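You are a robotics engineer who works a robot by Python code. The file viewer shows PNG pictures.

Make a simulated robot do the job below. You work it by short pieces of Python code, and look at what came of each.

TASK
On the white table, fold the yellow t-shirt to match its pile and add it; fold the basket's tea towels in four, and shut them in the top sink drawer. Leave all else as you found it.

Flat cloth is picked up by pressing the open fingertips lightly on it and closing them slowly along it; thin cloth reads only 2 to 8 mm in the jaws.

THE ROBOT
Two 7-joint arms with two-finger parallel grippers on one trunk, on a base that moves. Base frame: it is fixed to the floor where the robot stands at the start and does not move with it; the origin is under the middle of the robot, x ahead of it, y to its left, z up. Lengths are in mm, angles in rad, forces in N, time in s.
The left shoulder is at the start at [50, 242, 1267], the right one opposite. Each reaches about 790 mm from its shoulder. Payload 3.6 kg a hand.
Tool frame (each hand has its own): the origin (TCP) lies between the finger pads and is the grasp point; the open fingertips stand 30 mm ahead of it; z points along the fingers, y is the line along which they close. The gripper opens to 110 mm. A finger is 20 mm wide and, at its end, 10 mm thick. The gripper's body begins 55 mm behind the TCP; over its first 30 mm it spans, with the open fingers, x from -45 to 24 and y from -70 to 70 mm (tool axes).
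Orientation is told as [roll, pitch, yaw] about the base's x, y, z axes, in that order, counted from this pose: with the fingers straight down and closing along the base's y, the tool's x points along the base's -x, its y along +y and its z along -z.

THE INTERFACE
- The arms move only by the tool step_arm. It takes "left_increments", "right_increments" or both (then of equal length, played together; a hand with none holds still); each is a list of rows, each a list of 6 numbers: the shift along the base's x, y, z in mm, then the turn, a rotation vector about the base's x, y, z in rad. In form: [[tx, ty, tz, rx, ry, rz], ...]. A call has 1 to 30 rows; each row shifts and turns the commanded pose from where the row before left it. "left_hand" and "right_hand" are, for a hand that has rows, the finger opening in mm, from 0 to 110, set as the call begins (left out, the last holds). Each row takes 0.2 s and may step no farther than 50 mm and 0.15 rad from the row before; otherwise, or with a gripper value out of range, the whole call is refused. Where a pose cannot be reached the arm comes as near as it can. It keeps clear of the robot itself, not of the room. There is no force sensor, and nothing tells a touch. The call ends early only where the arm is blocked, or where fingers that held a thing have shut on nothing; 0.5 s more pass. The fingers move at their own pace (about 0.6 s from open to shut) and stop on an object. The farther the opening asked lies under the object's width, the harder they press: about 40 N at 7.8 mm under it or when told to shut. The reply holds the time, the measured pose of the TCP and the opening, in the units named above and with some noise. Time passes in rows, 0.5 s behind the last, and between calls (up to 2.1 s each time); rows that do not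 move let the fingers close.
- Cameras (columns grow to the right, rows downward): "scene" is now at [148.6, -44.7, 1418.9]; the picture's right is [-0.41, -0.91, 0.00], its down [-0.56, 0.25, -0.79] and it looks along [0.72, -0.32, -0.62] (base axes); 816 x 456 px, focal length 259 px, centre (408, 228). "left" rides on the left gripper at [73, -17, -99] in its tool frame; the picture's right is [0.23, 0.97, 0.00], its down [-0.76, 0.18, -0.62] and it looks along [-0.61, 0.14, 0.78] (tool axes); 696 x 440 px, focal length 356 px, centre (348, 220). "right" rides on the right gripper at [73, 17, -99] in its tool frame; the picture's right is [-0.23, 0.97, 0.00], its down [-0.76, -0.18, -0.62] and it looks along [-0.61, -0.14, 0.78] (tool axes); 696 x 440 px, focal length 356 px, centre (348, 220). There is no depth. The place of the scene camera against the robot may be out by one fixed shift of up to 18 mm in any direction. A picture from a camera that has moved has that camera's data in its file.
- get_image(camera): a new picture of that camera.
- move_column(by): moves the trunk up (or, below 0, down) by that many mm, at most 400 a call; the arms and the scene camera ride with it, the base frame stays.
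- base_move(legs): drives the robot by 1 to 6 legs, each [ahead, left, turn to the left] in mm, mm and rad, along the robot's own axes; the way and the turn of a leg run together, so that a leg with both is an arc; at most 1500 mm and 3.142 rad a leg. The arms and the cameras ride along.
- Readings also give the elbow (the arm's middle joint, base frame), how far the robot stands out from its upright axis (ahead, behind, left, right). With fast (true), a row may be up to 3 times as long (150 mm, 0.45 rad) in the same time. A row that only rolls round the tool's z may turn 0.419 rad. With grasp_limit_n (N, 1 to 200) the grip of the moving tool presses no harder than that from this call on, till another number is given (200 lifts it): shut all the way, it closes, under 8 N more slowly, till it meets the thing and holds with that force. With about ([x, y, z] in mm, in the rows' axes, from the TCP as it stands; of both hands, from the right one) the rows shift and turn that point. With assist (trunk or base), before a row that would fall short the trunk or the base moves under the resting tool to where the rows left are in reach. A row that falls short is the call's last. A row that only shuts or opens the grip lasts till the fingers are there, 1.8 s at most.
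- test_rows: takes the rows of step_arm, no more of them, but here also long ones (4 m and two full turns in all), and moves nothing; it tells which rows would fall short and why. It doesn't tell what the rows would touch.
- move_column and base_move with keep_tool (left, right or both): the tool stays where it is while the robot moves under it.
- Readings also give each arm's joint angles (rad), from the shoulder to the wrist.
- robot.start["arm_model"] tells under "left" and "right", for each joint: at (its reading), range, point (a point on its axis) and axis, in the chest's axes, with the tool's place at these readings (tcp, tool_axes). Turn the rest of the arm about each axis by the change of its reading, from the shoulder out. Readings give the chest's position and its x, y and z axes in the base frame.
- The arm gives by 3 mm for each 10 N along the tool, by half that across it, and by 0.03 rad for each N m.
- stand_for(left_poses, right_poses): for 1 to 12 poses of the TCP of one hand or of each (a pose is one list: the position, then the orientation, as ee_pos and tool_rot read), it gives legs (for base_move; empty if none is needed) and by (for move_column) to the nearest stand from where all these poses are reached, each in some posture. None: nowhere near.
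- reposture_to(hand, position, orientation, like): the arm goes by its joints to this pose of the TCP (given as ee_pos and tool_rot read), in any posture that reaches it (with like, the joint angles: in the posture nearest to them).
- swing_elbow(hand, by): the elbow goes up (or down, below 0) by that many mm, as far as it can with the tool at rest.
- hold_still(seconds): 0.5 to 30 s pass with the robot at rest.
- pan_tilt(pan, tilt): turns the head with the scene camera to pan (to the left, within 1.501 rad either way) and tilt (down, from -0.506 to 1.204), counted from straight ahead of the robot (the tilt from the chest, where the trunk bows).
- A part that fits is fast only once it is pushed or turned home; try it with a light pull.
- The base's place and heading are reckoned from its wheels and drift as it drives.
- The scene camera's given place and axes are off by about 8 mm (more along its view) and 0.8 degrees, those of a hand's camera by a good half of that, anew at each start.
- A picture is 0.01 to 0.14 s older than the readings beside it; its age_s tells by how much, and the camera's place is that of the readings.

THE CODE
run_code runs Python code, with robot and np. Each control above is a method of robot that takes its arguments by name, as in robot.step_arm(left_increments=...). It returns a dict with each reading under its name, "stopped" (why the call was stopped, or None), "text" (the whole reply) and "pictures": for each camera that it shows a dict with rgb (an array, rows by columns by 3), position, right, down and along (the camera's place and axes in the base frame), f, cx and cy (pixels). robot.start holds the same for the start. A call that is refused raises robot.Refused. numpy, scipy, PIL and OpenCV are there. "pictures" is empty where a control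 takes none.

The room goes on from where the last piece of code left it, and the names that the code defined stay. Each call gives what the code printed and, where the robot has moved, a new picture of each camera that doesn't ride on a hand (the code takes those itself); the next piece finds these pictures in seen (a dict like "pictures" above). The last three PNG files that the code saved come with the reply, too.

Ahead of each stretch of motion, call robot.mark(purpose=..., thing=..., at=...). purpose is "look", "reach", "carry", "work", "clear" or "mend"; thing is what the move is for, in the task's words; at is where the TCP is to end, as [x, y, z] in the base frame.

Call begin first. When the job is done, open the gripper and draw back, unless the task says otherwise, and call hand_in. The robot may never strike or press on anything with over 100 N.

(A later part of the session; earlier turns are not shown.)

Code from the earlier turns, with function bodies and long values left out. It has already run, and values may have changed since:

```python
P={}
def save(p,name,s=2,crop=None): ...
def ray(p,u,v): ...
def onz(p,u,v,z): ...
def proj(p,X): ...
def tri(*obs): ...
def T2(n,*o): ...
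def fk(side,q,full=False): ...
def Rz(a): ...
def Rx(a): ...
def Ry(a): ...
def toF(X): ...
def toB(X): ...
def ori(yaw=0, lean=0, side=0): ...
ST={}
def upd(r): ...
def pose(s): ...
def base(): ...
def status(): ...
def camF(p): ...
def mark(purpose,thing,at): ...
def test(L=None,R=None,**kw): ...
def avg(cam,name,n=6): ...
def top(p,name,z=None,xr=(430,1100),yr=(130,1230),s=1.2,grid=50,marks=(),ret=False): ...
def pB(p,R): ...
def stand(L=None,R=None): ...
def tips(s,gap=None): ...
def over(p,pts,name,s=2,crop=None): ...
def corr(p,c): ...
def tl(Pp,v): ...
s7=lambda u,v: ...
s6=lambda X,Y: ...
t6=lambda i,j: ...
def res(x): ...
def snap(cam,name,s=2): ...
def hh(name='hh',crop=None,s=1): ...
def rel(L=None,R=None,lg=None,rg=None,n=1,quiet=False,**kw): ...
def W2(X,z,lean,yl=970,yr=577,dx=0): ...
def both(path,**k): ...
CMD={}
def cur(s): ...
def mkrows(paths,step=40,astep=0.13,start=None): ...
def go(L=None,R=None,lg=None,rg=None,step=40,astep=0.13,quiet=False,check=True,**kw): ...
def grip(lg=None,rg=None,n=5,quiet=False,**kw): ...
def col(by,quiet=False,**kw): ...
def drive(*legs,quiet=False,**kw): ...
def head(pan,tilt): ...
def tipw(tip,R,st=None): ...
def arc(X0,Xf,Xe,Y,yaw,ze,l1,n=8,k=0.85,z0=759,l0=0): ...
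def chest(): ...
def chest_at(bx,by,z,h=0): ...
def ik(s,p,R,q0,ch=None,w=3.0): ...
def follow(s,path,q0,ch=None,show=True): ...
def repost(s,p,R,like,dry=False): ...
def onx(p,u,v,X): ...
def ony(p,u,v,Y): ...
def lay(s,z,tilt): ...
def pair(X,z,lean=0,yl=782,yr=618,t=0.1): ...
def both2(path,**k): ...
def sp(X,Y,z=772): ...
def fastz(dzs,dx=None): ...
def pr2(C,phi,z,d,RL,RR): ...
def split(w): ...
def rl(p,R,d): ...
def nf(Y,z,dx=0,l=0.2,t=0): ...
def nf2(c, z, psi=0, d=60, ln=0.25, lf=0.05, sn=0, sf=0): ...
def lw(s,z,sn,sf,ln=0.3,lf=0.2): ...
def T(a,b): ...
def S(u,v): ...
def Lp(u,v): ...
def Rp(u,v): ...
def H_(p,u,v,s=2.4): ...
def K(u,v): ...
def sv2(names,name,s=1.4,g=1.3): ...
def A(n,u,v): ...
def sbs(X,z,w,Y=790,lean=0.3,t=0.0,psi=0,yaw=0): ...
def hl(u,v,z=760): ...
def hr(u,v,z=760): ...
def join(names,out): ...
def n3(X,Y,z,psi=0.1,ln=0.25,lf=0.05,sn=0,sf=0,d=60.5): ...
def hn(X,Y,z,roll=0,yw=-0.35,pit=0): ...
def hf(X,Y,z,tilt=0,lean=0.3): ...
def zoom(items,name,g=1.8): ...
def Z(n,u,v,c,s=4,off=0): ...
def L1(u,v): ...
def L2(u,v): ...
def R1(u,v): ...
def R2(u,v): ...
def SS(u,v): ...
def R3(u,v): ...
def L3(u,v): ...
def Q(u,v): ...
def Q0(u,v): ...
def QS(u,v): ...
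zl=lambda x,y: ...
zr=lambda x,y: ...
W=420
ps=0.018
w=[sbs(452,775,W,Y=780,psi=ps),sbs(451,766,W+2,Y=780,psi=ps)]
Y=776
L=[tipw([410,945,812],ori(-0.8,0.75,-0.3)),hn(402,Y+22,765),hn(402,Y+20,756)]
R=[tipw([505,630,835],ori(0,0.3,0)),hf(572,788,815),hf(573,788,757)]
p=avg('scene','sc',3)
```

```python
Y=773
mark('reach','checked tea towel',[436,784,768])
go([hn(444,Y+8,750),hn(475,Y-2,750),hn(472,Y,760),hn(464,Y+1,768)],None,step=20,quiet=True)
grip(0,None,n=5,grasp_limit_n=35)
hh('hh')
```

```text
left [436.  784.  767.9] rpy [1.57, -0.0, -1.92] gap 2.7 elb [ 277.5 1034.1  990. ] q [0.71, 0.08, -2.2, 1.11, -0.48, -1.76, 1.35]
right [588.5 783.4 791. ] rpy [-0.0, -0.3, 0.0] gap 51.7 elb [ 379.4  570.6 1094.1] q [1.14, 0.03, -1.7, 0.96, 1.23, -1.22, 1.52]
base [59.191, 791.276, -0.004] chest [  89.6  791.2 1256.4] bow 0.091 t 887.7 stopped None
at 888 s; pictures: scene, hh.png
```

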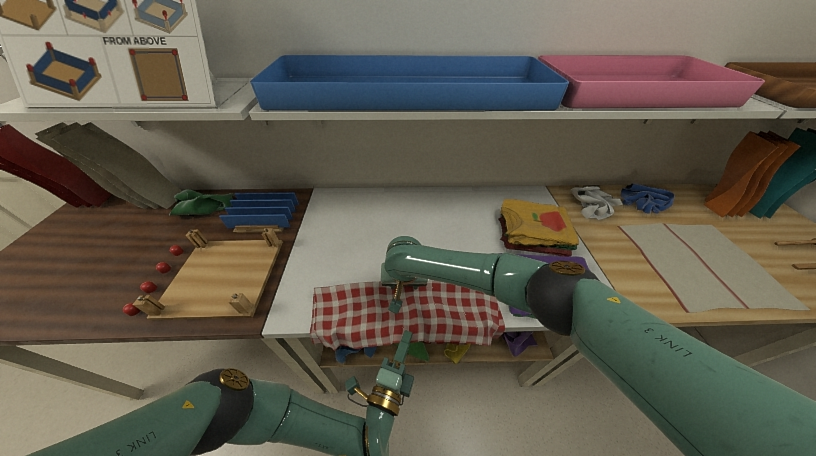

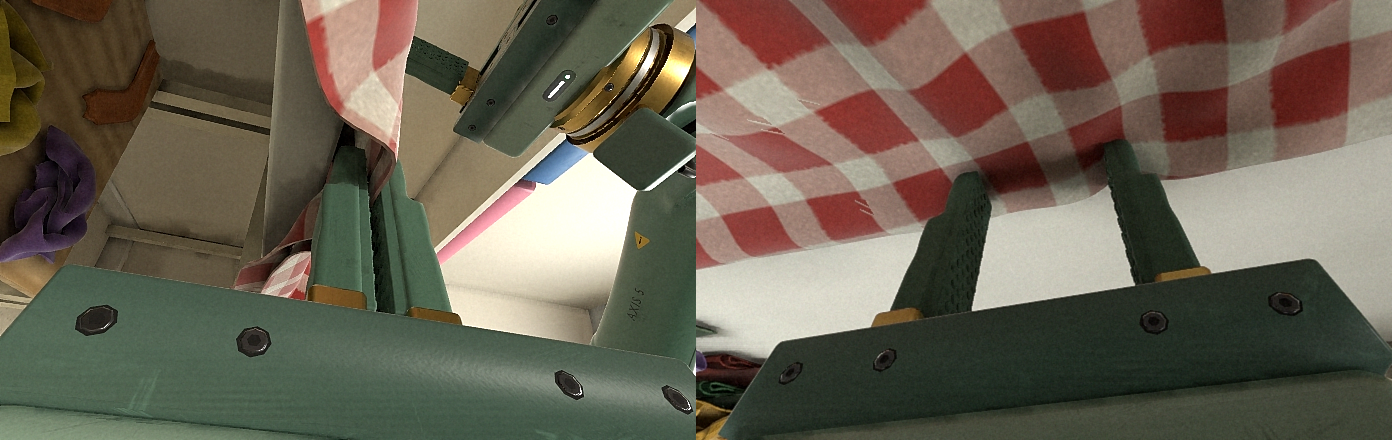

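```python
mark('work','checked tea towel',[442,784,797])
go([hn(467,Y+2,785),hn(471,Y+3,797)],[hf(598,781,756.5),hf(598,781,756)],step=20,quiet=True)
grip(None,0,n=5,grasp_limit_n=35)
hh('hh'); p=avg('scene','sc',3); top(p,'t',760,xr=(350,760),yr=(470,1120),s=2)
```

```text
left [444.2 785.9 796.7] rpy [1.57, 0.0, -1.92] gap 2.7 elb [ 294.5 1053.  1001.9] q [0.78, 0.14, -2.17, 1.28, -0.46, -1.78, 1.26]
right [588.4 782.9 791.2] rpy [-0.0, -0.3, 0.0] gap 4.8 elb [ 378.3  570.4 1093.9] q [1.13, 0.03, -1.7, 0.96, 1.22, -1.23, 1.52]
base [59.191, 791.276, -0.004] chest [  89.7  790.9 1256.4] bow 0.092 t 891.3 stopped None
at 891 s; pictures: scene, hh.png, t.png
```

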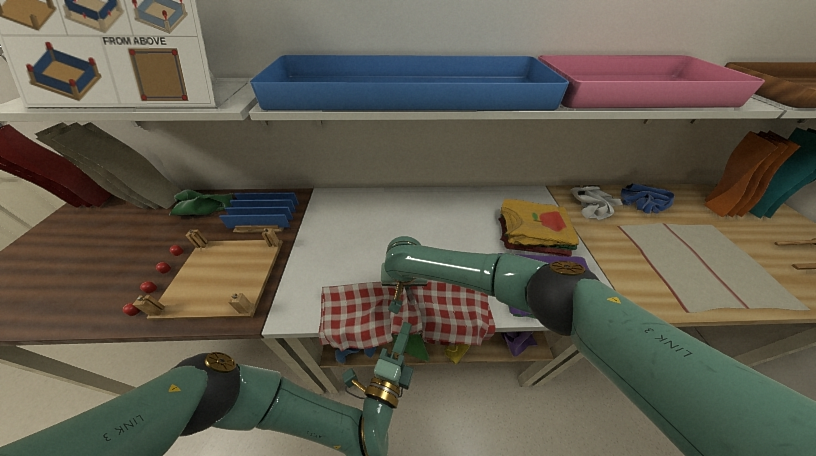

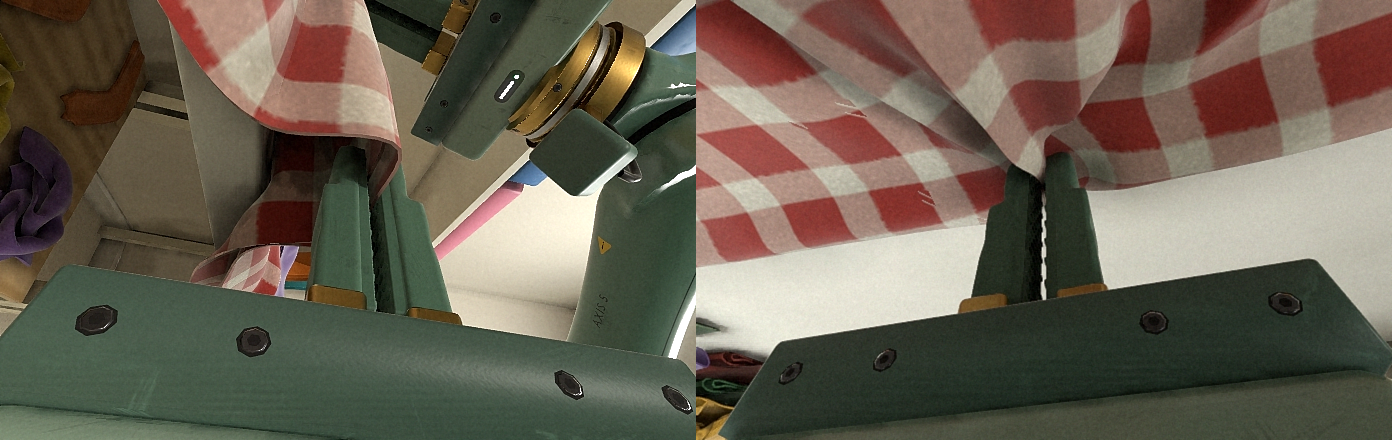

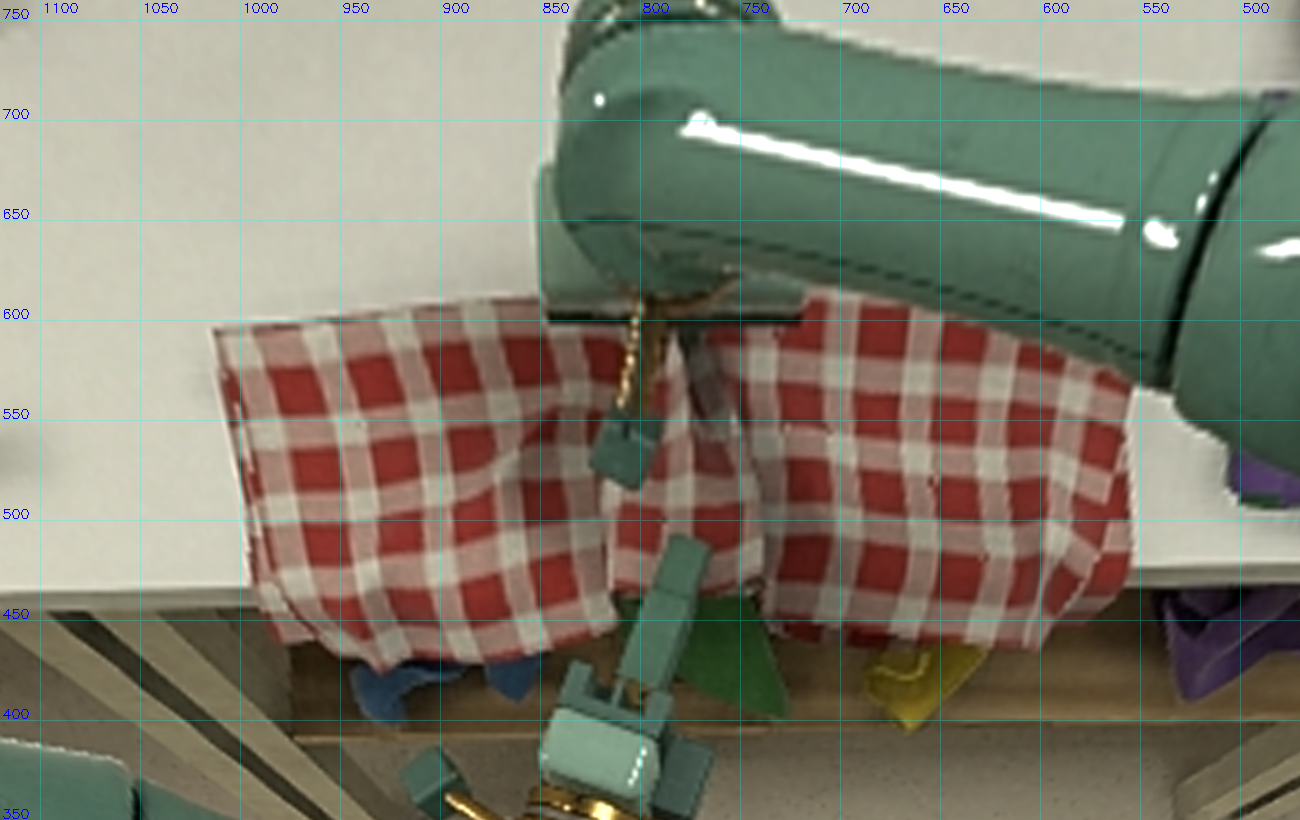

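```python
mark('work','checked tea towel',[466,786,1060])
Y=778
L=[hn(473,Y,830),hn(484,Y,930),hn(494,Y,1060)]
R=[hf(601,Y+2,818,0.08),hf(613,Y,930,0.35),hf(623,Y-2,1065,0.55)]
print(test(L,R))
go(L,R,step=35)
hh('hh'); snap('scene','sc',1.5)
```

```text
every row is in reach
left [ 466.3  786.7 1060.2] rpy [1.57, -0.0, -1.92] gap 2.7 elb [ 372.4 1124.  1110. ] q [1.19, 0.38, -1.91, 2.22, -0.02, -1.96, 0.75]
right [ 614.5  761.  1089.6] rpy [0.55, -0.3, -0.0] gap 3.1 elb [ 396.6  430.5 1207.9] q [1.48, 0.48, -1.33, 1.55, 1.82, -1.3, 1.31]
base [59.191, 791.276, -0.004] chest [  91.2  791.1 1256.5] bow 0.093 t 894.4 stopped None
at 897 s; pictures: scene, hh.png, sc.png
```

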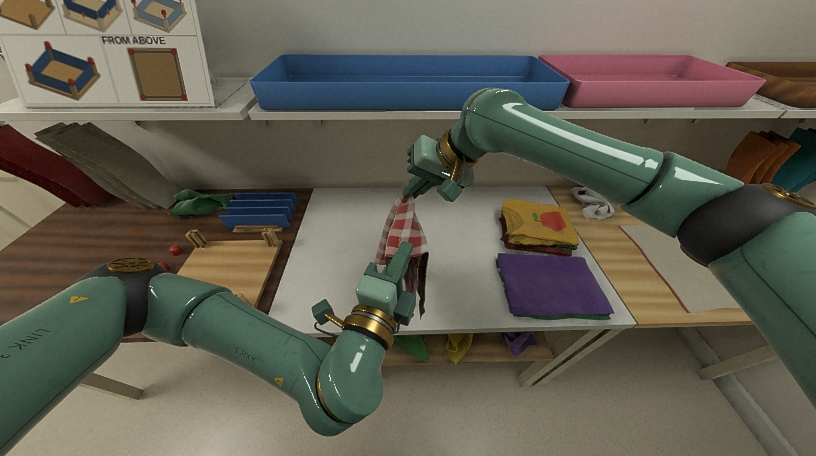

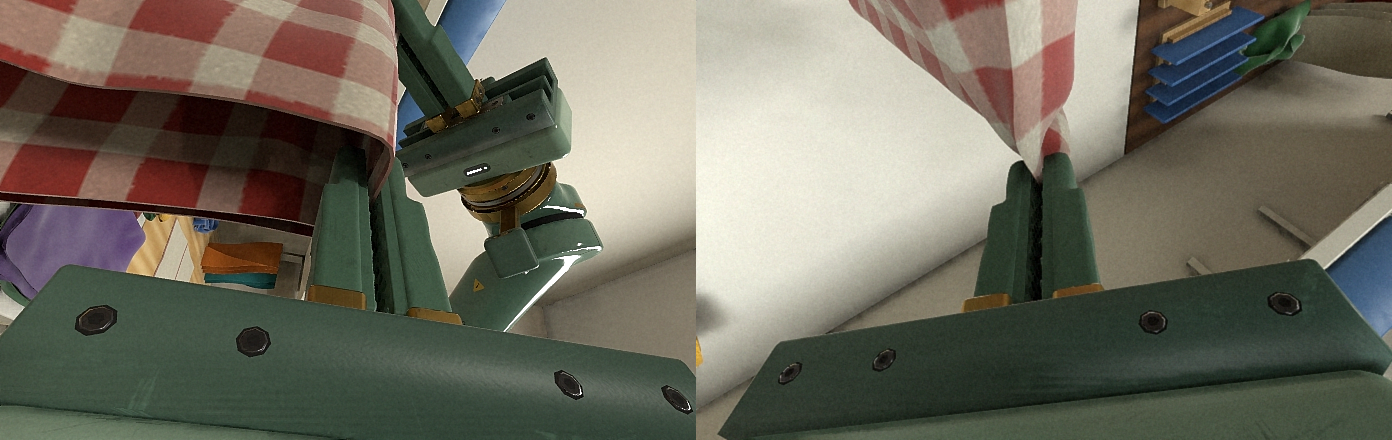

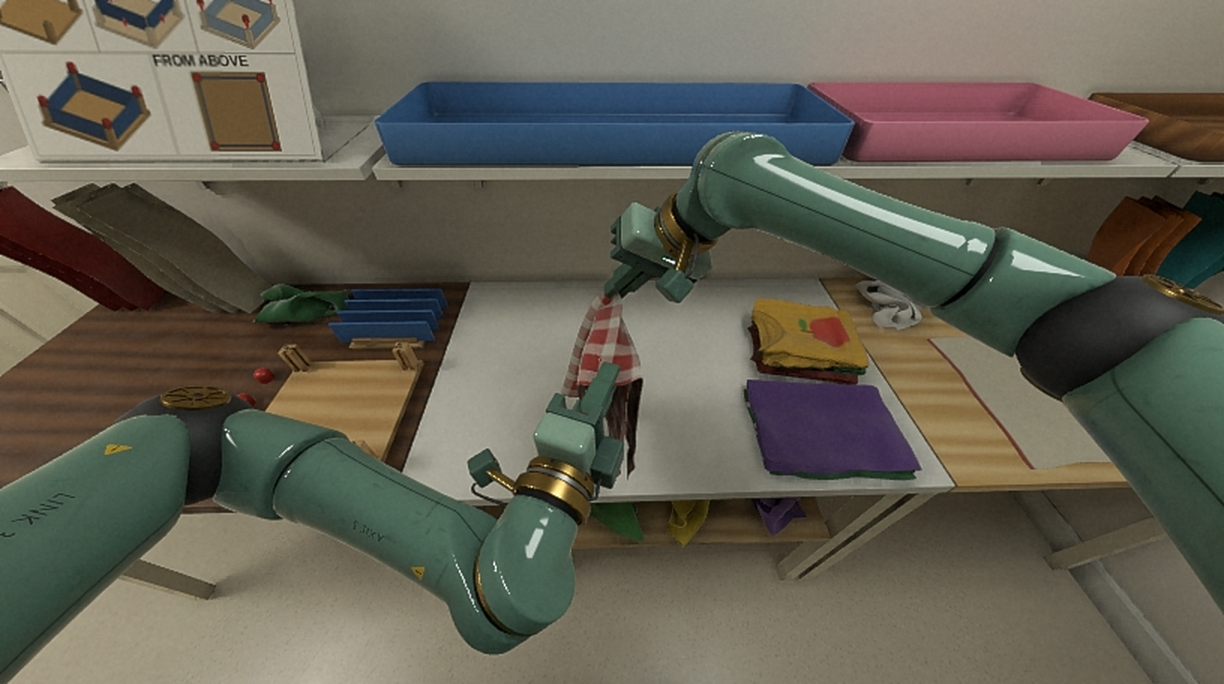

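```python
mark('carry','checked tea towel',[508,540,1060])
drive([44,-245,0],quiet=True)
drive([0,-180,0],keep_tool='both')
p=avg('scene','sc',5); zoom([('sc',(260,170,470,350),5.5)],'z',2.0); top(p,'t',778,xr=(440,760),yr=(200,640),s=2.5); hh('hh')
```

```text
left [ 509.9  534.2 1060.1] rpy [1.57, -0.0, -1.92] gap 2.7 elb [ 329.5  852.5 1199.1] q [1.46, 1.02, -2.28, 2.44, -0.44, -1.58, 0.91]
right [ 657.8  507.3 1089.6] rpy [0.55, -0.3, -0.0] gap 3.1 elb [ 462.4  160.  1217.9] q [1.53, -0.05, -1.38, 1.11, 1.69, -1.25, 1.4]
base [100.114, 356.852, -0.004] chest [ 134.9  357.6 1256. ] bow 0.093 t 903.5 stopped None
at 904 s; pictures: scene, z.png, t.png, hh.png
```

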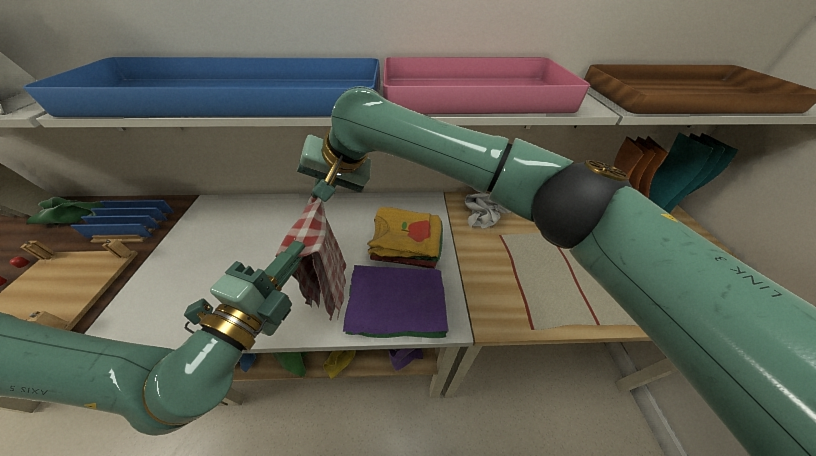

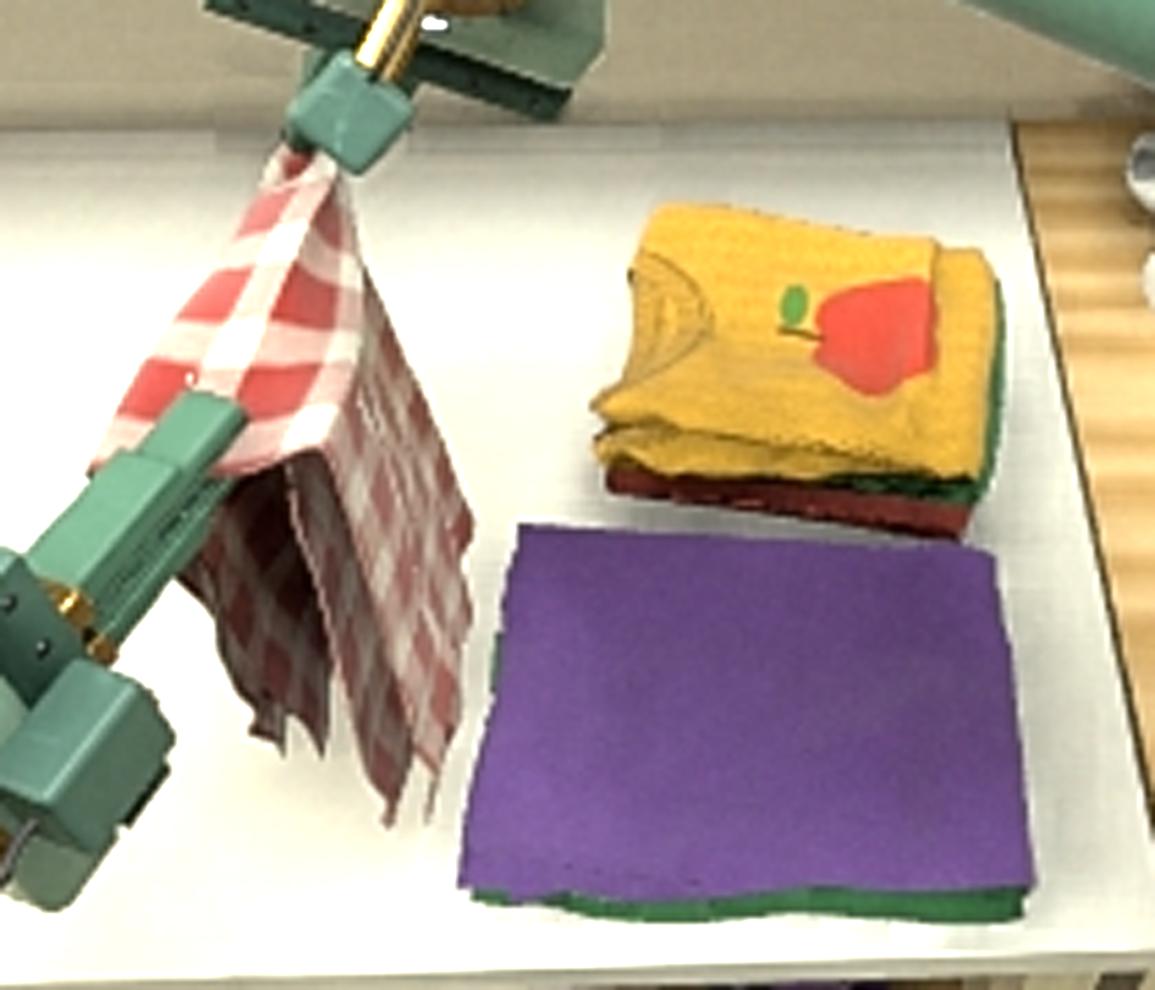

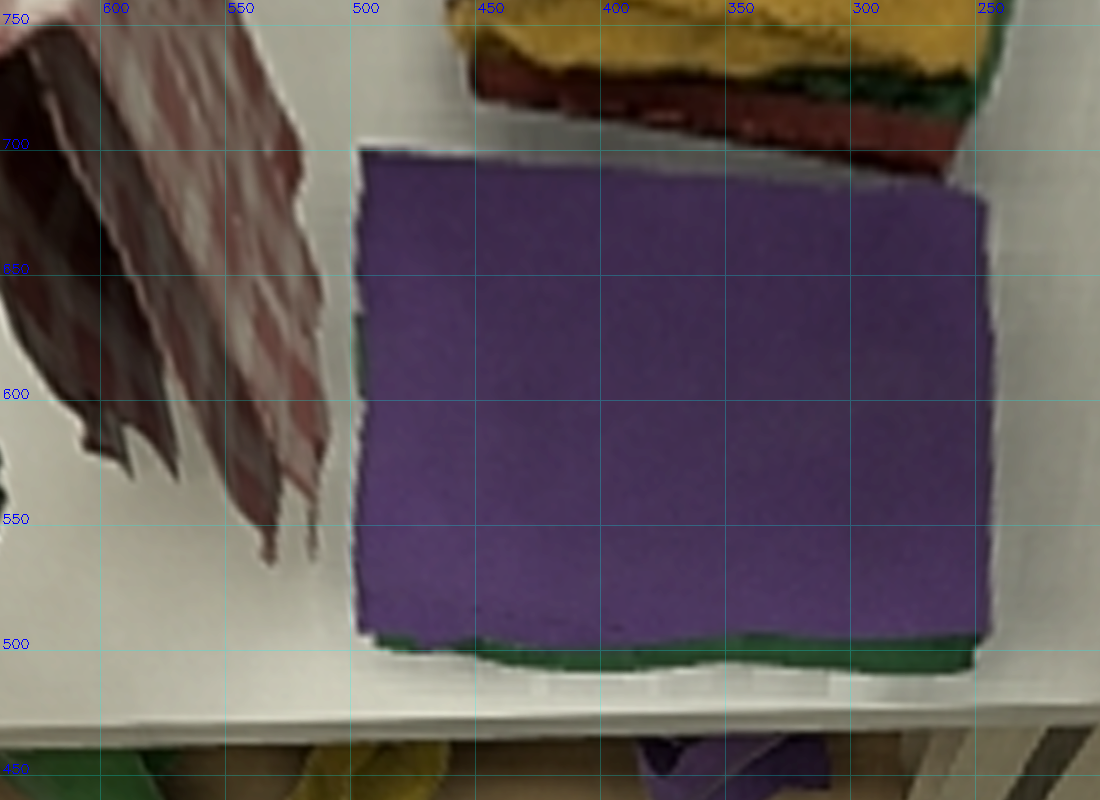

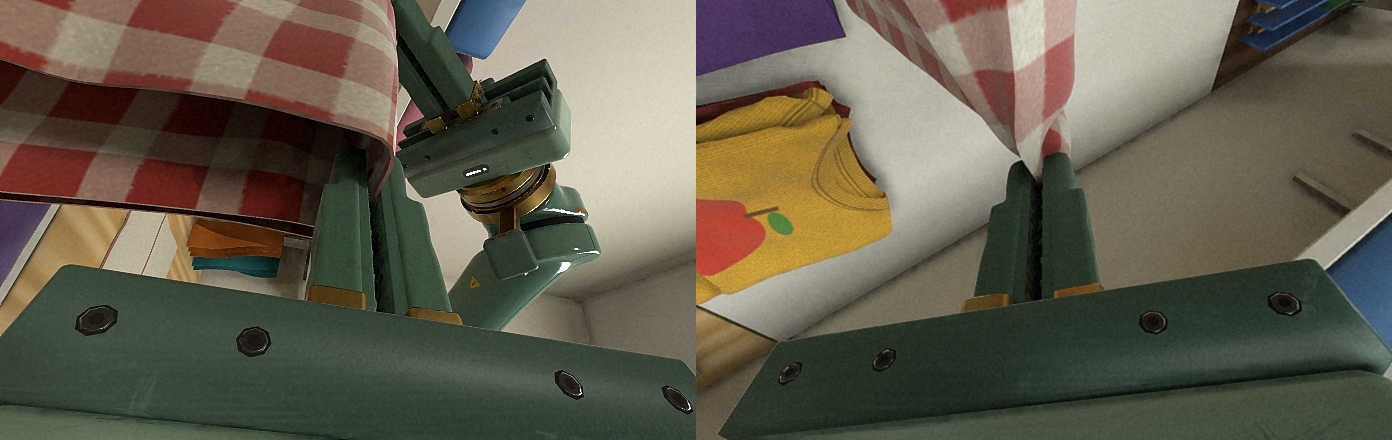

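```python
mark('carry','checked tea towel',[502,302,836])
L=[hn(531,519,1017,0.08),hn(531,488,998,.22),hn(531,414,940,.48),hn(529,333,864,.72),hn(528,296,829,.86)]
R=[hf(659,515,1022,.55),hf(659,482,1004,.55),hf(659,402,942,.55),hf(657,316,860,.6),hf(656,278,820,.7)]
print(test(L,R))
go(L,R,step=25)
p=avg('scene','sc',4); top(p,'t',788,xr=(440,760),yr=(200,640),s=2.5); hh('hh')
```

```text
every row is in reach
left [501.6 302.3 837. ] rpy [1.2, 0.79, -2.08] gap 2.7 elb [ 373.3  590.1 1031. ] q [0.92, 0.05, -2.09, 1.5, 0.01, -1.82, 0.2]
right [647.4 258.9 841.5] rpy [0.7, -0.3, 0.0] gap 3.1 elb [ 374.8  -13.7 1073.9] q [0.94, 0.52, -1.25, 1.21, 1.82, -0.83, 0.44]
base [100.103, 356.952, -0.004] chest [ 134.8  357.9 1256.4] bow 0.093 t 908.1 stopped None
at 908 s; pictures: scene, t.png, hh.png
```

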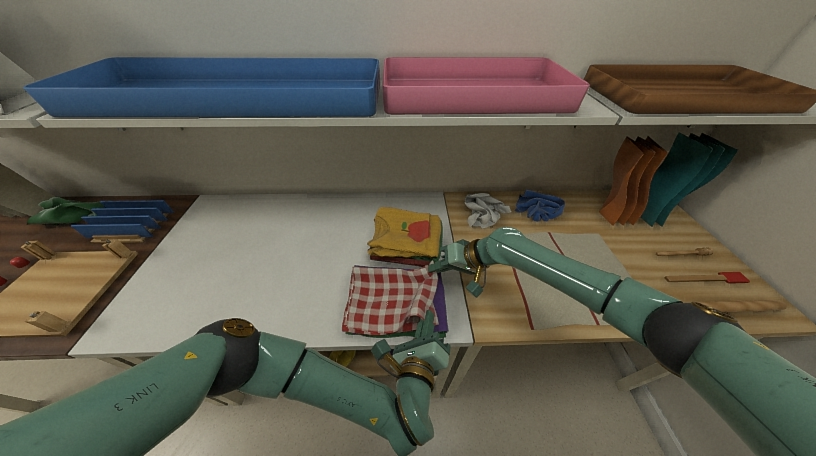

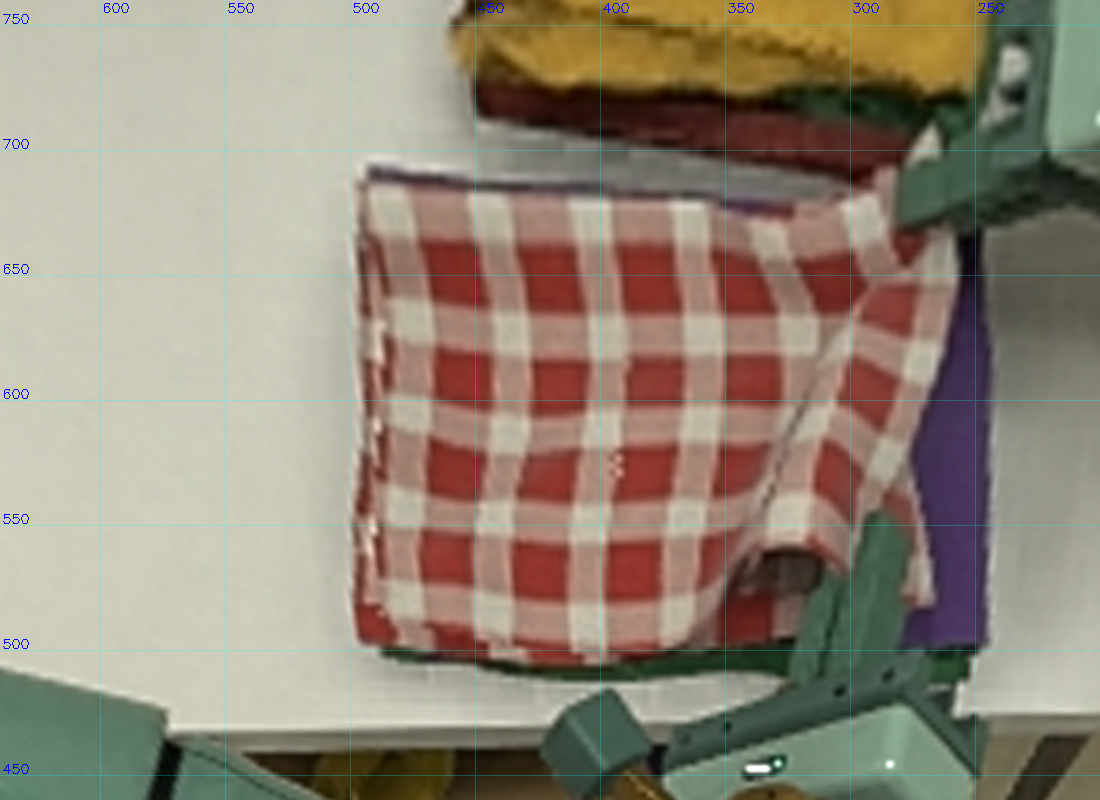

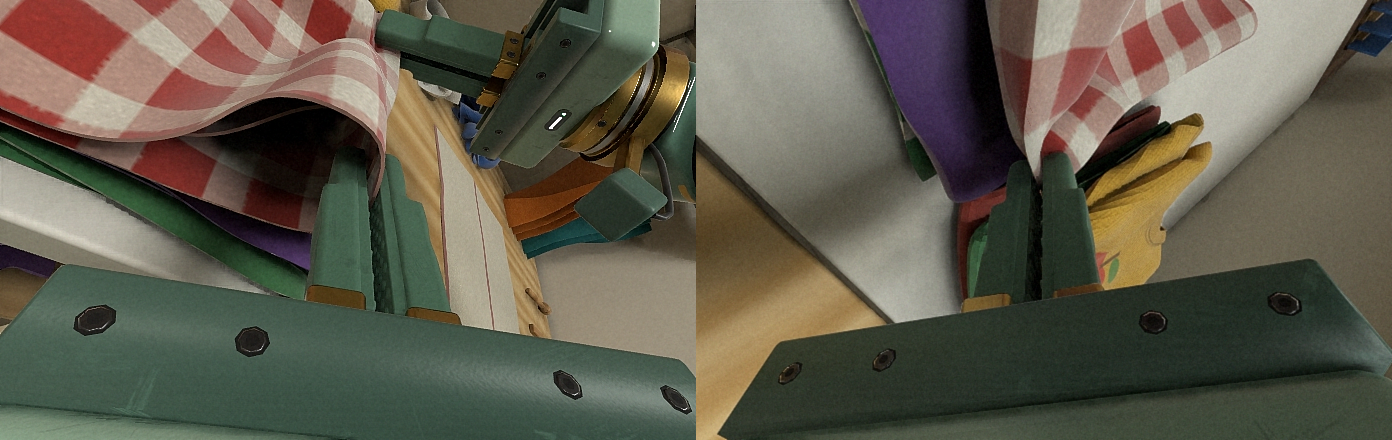

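```python
L=[hn(528,273,808,0.92)]
R=[hf(657,254,797,.75)]
print(test(L,R))
go(L,R,step=12,astep=0.08)
p=avg('scene','sc',4); top(p,'t',790,xr=(440,760),yr=(200,640),s=2.5); hh('hh')
```

```text
every row is in reach
left [502.2 279.1 816. ] rpy [1.15, 0.84, -2.11] gap 2.7 elb [ 362.6  558.4 1025.1] q [0.88, -0.05, -2.1, 1.34, 0.02, -1.76, 0.16]
right [647.9 234.1 816.6] rpy [0.76, -0.29, -0.0] gap 3.1 elb [ 364.2   -8.5 1057.9] q [0.87, 0.5, -1.15, 1.07, 1.98, -0.89, 0.19]
base [100.103, 356.952, -0.004] chest [ 134.9  358.  1256.4] bow 0.093 t 909.6 stopped None
at 910 s; pictures: scene, t.png, hh.png
```

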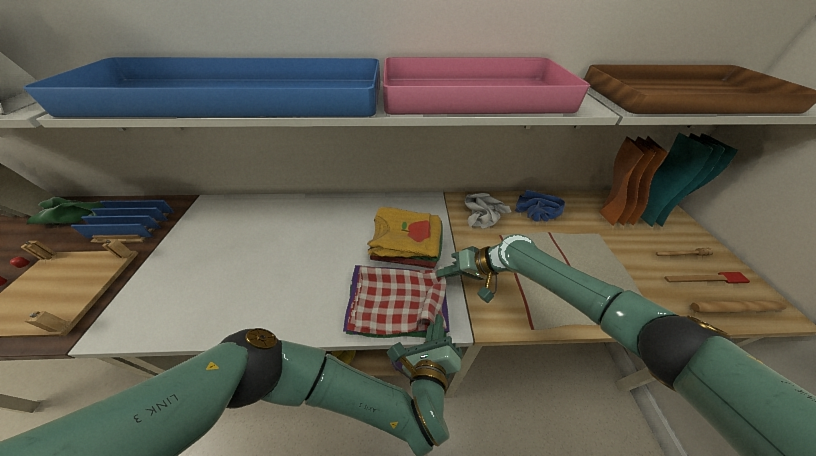

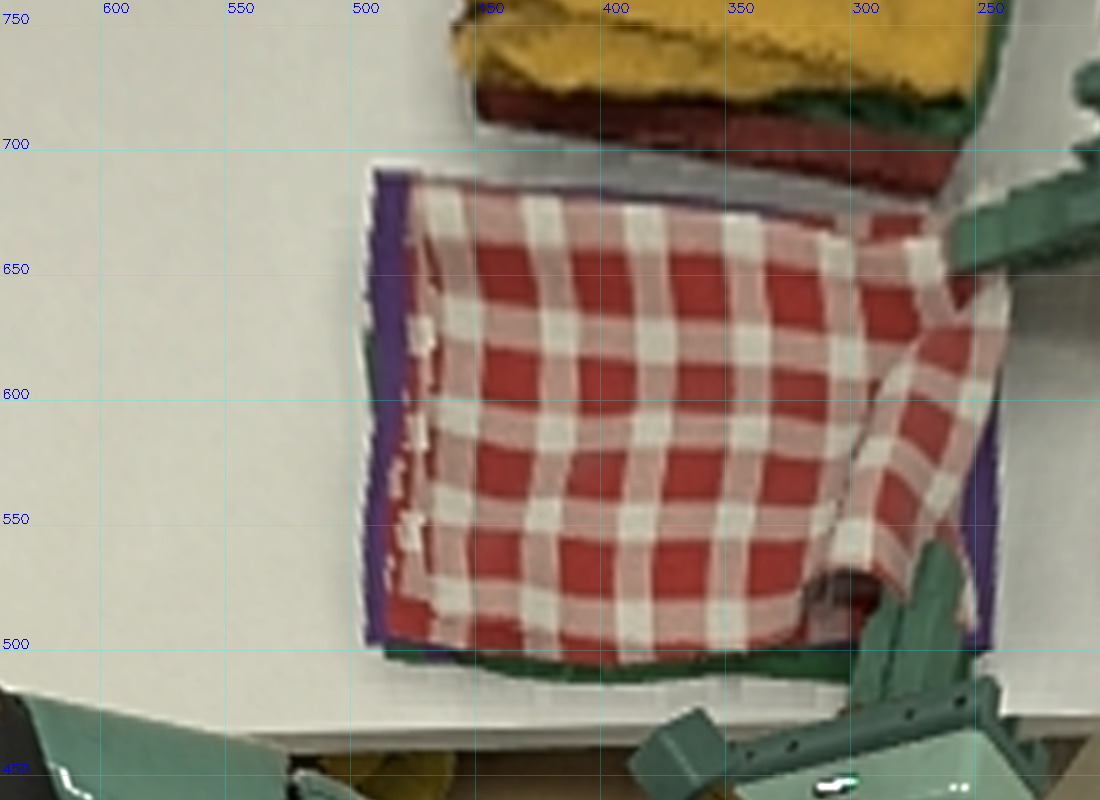

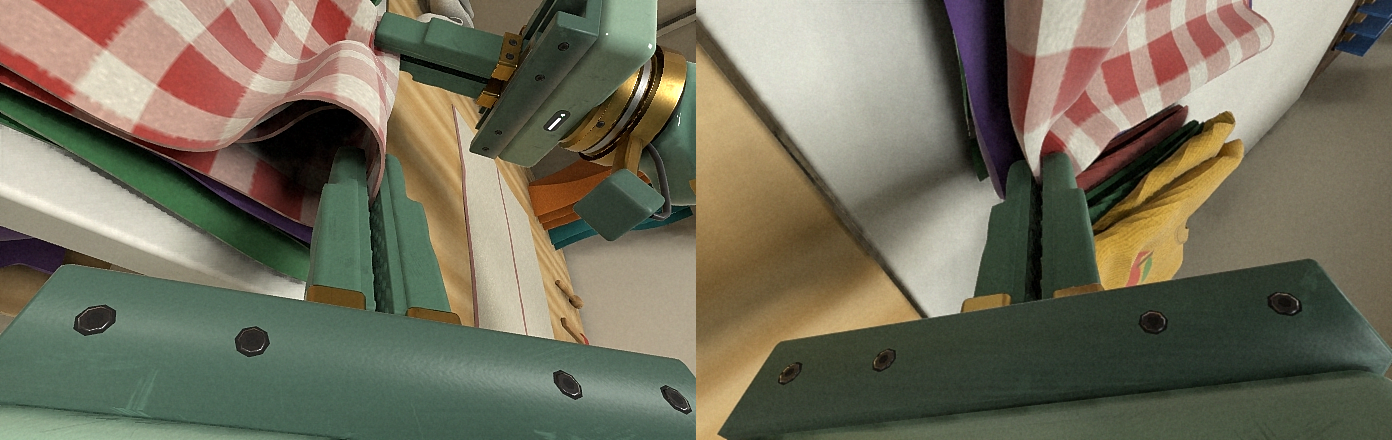

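```python
p0=P['s0']; print(p0['position'],p0['along'])
zoom([('s0',(200,130,600,400),3.3)],'z',1.3)
for u,v in ((376,229),(425,240)):
    print([onz(p0,u,v,z).round() for z in (800,820,840)])
```

```text
[-152.6   28.3 1418.9] [-0.7  0.2 -0.6]
[array([-932.,  152.,  800.]), array([-907.,  148.,  820.]), array([-882.,  144.,  840.])]
[array([-813.,  308.,  800.]), array([-792.,  299.,  820.]), array([-771.,  290.,  840.])]
at 910 s; pictures: z.png
```

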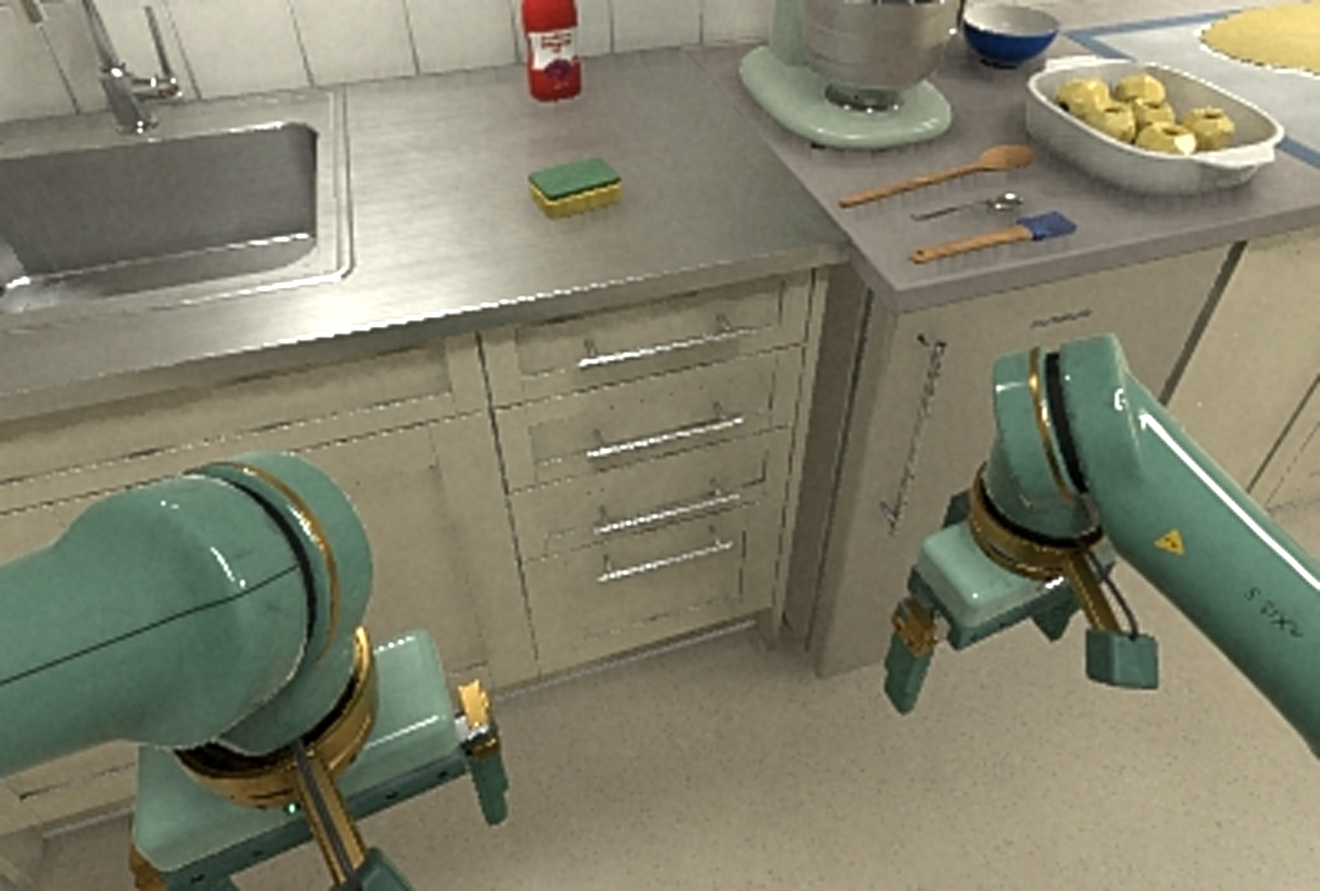

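```python
zz=lambda x,y:(200+x/3.3,130+y/3.3)
print('counter edge',[onz(p0,*zz(*q),900).round() for q in((0,396),(480,312),(850,243))])
print('neigh',[onz(p0,*zz(*q),900).round() for q in((897,293),(1300,207))])
for X in (-860,-880,-900):
    print(X,'handle',[onx(p0,*zz(*q),X).round() for q in((580,364),(760,330))],'front',[onx(p0,*zz(*q),X-30).round() for q in((482,333),(493,408),(805,343),(812,272))])
print('floor',[onz(p0,*zz(*q),0).round() for q in((822,678),(770,645))])
```

```text
counter edge [array([-868., -379.,  900.]), array([-860.,   41.,  900.]), array([-861.,  450.,  900.])]
neigh [array([-760.,  453.,  900.]), array([-767.,  993.,  900.])]
-860 handle [array([-860.,  136.,  806.]), array([-860.,  347.,  802.])] front [array([-890.,   40.,  851.]), array([-890.,   36.,  742.]), array([-890.,  423.,  739.]), array([-890.,  422.,  847.])]
-880 handle [array([-880.,  139.,  789.]), array([-880.,  356.,  784.])] front [array([-910.,   40.,  835.]), array([-910.,   37.,  724.]), array([-910.,  434.,  721.]), array([-910.,  433.,  832.])]
-900 handle [array([-900.,  142.,  772.]), array([-900.,  365.,  767.])] front [array([-930.,   40.,  820.]), array([-930.,   37.,  705.]), array([-930.,  445.,  702.]), array([-930.,  444.,  816.])]
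floor [array([-834.,  500.,   -0.]), array([-921.,  437.,    0.])]
at 910 s; pictures: none, as the robot has not moved
```

```python
mark('clear','checked tea towel',[500,530,900])
pl,Rl=hn(528,273,808,0.92); pr,Rr=hf(657,254,797,.75)
L=[(pl-Rl[:,2]*55,Rl),hn(470,330,860,0.6,-0.3),hn(540,540,900,0,-0.1,0.15)]
R=[(pr-Rr[:,2]*45,Rr),hf(630,190,880,0.5),tipw([500,110,950],ori(0,0.2,0))]
print(test(L,R))
grip(14,26,n=3,quiet=True)
go(L[:1],R[:1],step=18,quiet=True)
go(L[1:],R[1:],lg=50,step=45)
p=avg('scene','stk',5); top(p,'t',790,xr=(440,760),yr=(200,560),s=3)
```

```text
every row is in reach
left [510.5 542.5 905. ] rpy [1.42, -0.02, -1.67] gap 49.6 elb [ 321.3  806.7 1088.2] q [0.93, 0.81, -2.01, 2.04, -0.35, -1.76, 1.03]
right [494.9 109.1 979.2] rpy [0.0, -0.2, -0.0] gap 26.0 elb [ 321.5 -143.8 1202.1] q [1.36, 1.07, -1.55, 2.24, 1.62, -1.67, 1.72]
base [100.103, 356.952, -0.004] chest [ 135.3  357.3 1255.5] bow 0.094 t 914.3 stopped None
at 914 s; pictures: scene, t.png
```

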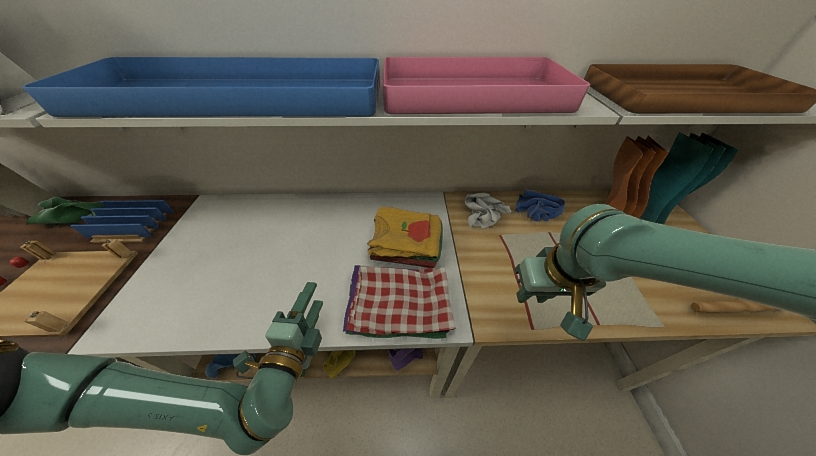

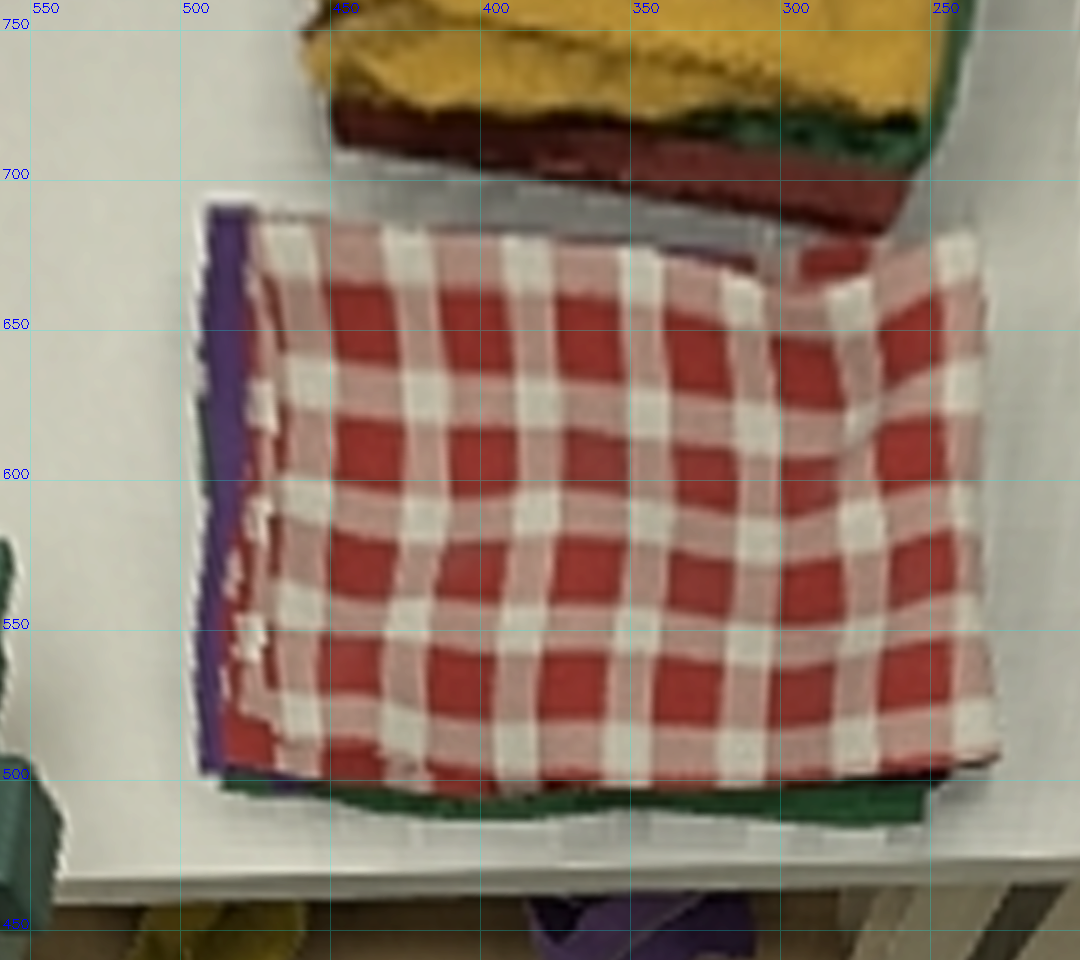

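```python
HF=3.033; HG=HF-np.pi
mark('reach','top sink drawer',[-640,175,905])
drive([-100,0,0],[0,345,3.14])
H=HG; CMD.clear(); status()
print({k:v for k,v in ST.items() if 'stand' in k or 'out' in k})
p=avg('scene','sc',5); save(p,'sc',1.5)
```

```text
left [-617.8  145.2  904.7] rpy [1.42, -0.02, 1.53] gap 49.6 elb [-414.6 -107.4 1088.2] q [0.93, 0.81, -2.01, 2.04, -0.35, -1.76, 1.03]
right [-625.9  578.5  979.9] rpy [0.0, -0.2, -3.09] gap 26.0 elb [-466.   841.6 1203.2] q [1.36, 1.07, -1.55, 2.24, 1.63, -1.68, 1.71]
base [-219.098, 352.531, -3.086] chest [-252.8  350.  1255.7] bow 0.093 t 922.7 stopped None
left [ 617.8 -145.2  904.7] rpy [1.42, -0.02, -1.62] gap 49.6 elb [ 414.6  107.4 1088.2] q [0.93, 0.81, -2.01, 2.04, -0.35, -1.76, 1.03]
right [ 625.9 -578.5  979.9] rpy [-0.0, -0.2, 0.05] gap 26.0 elb [ 466.  -841.6 1203.2] q [1.36, 1.07, -1.55, 2.24, 1.63, -1.68, 1.71]
base [219.098, -352.531, 0.056] chest [ 252.8 -350.  1255.7] bow 0.093 t 922.7 stopped None
{'stands out': [450.0, 320.0, 520.0, 560.0], "left joints allow a turn about the tool's z of": [4.538, -4.887], 'right hand out of reach, approached as far as the arm can': 'row 1', "right joints allow a turn about the tool's z of": [1.222, -4.712]}
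at 923 s; pictures: scene, sc.png
```

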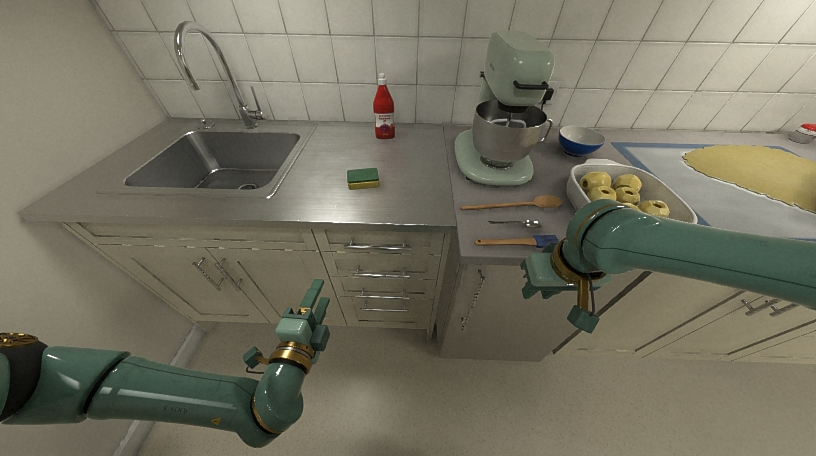

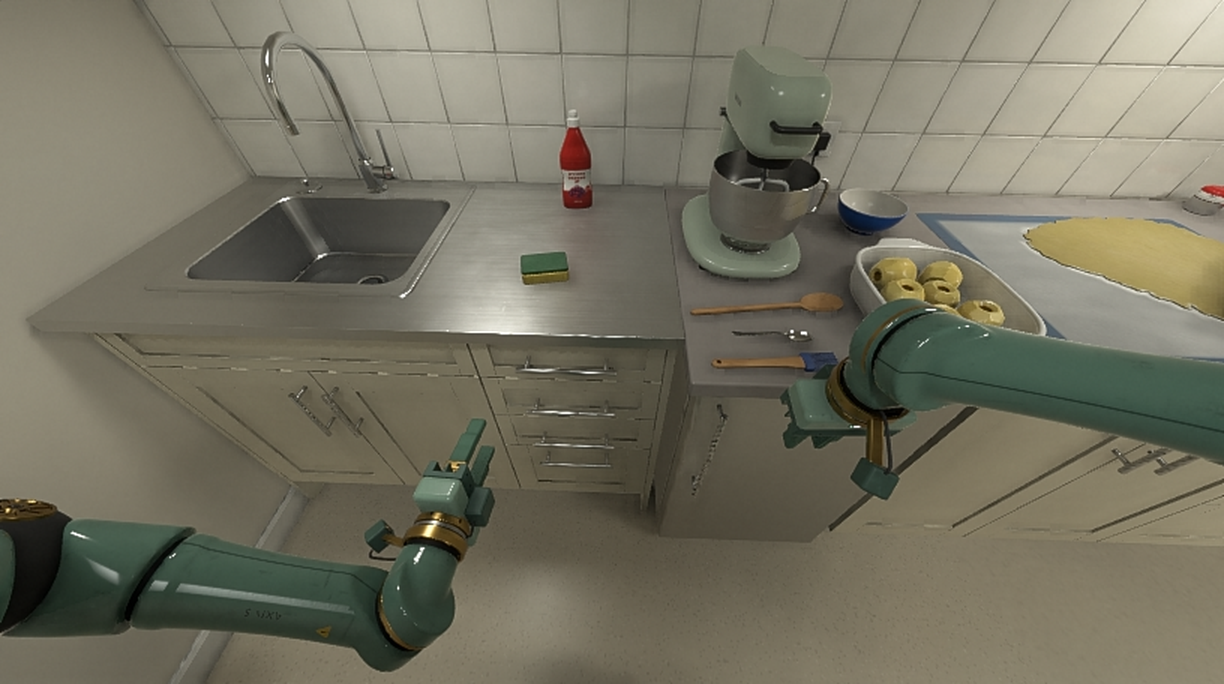

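```python
avg('left','hl',4); p=avg('scene','sc',8)
zoom([('sc',(295,205,475,295),7)],'z',1.6); zoom([('hl',(0,0,696,440),1.8)],'z2',1.3)
print([onz(p,u,v,900).round() for u,v in((20,213),(200,220),(456,225),(460,257),(525,258))])
```

```text
[array([853., 744., 900.]), array([852., 232., 900.]), array([ 869., -465.,  900.]), array([ 761., -466.,  900.]), array([ 766., -622.,  900.])]
at 923 s; pictures: z.png, z2.png
```

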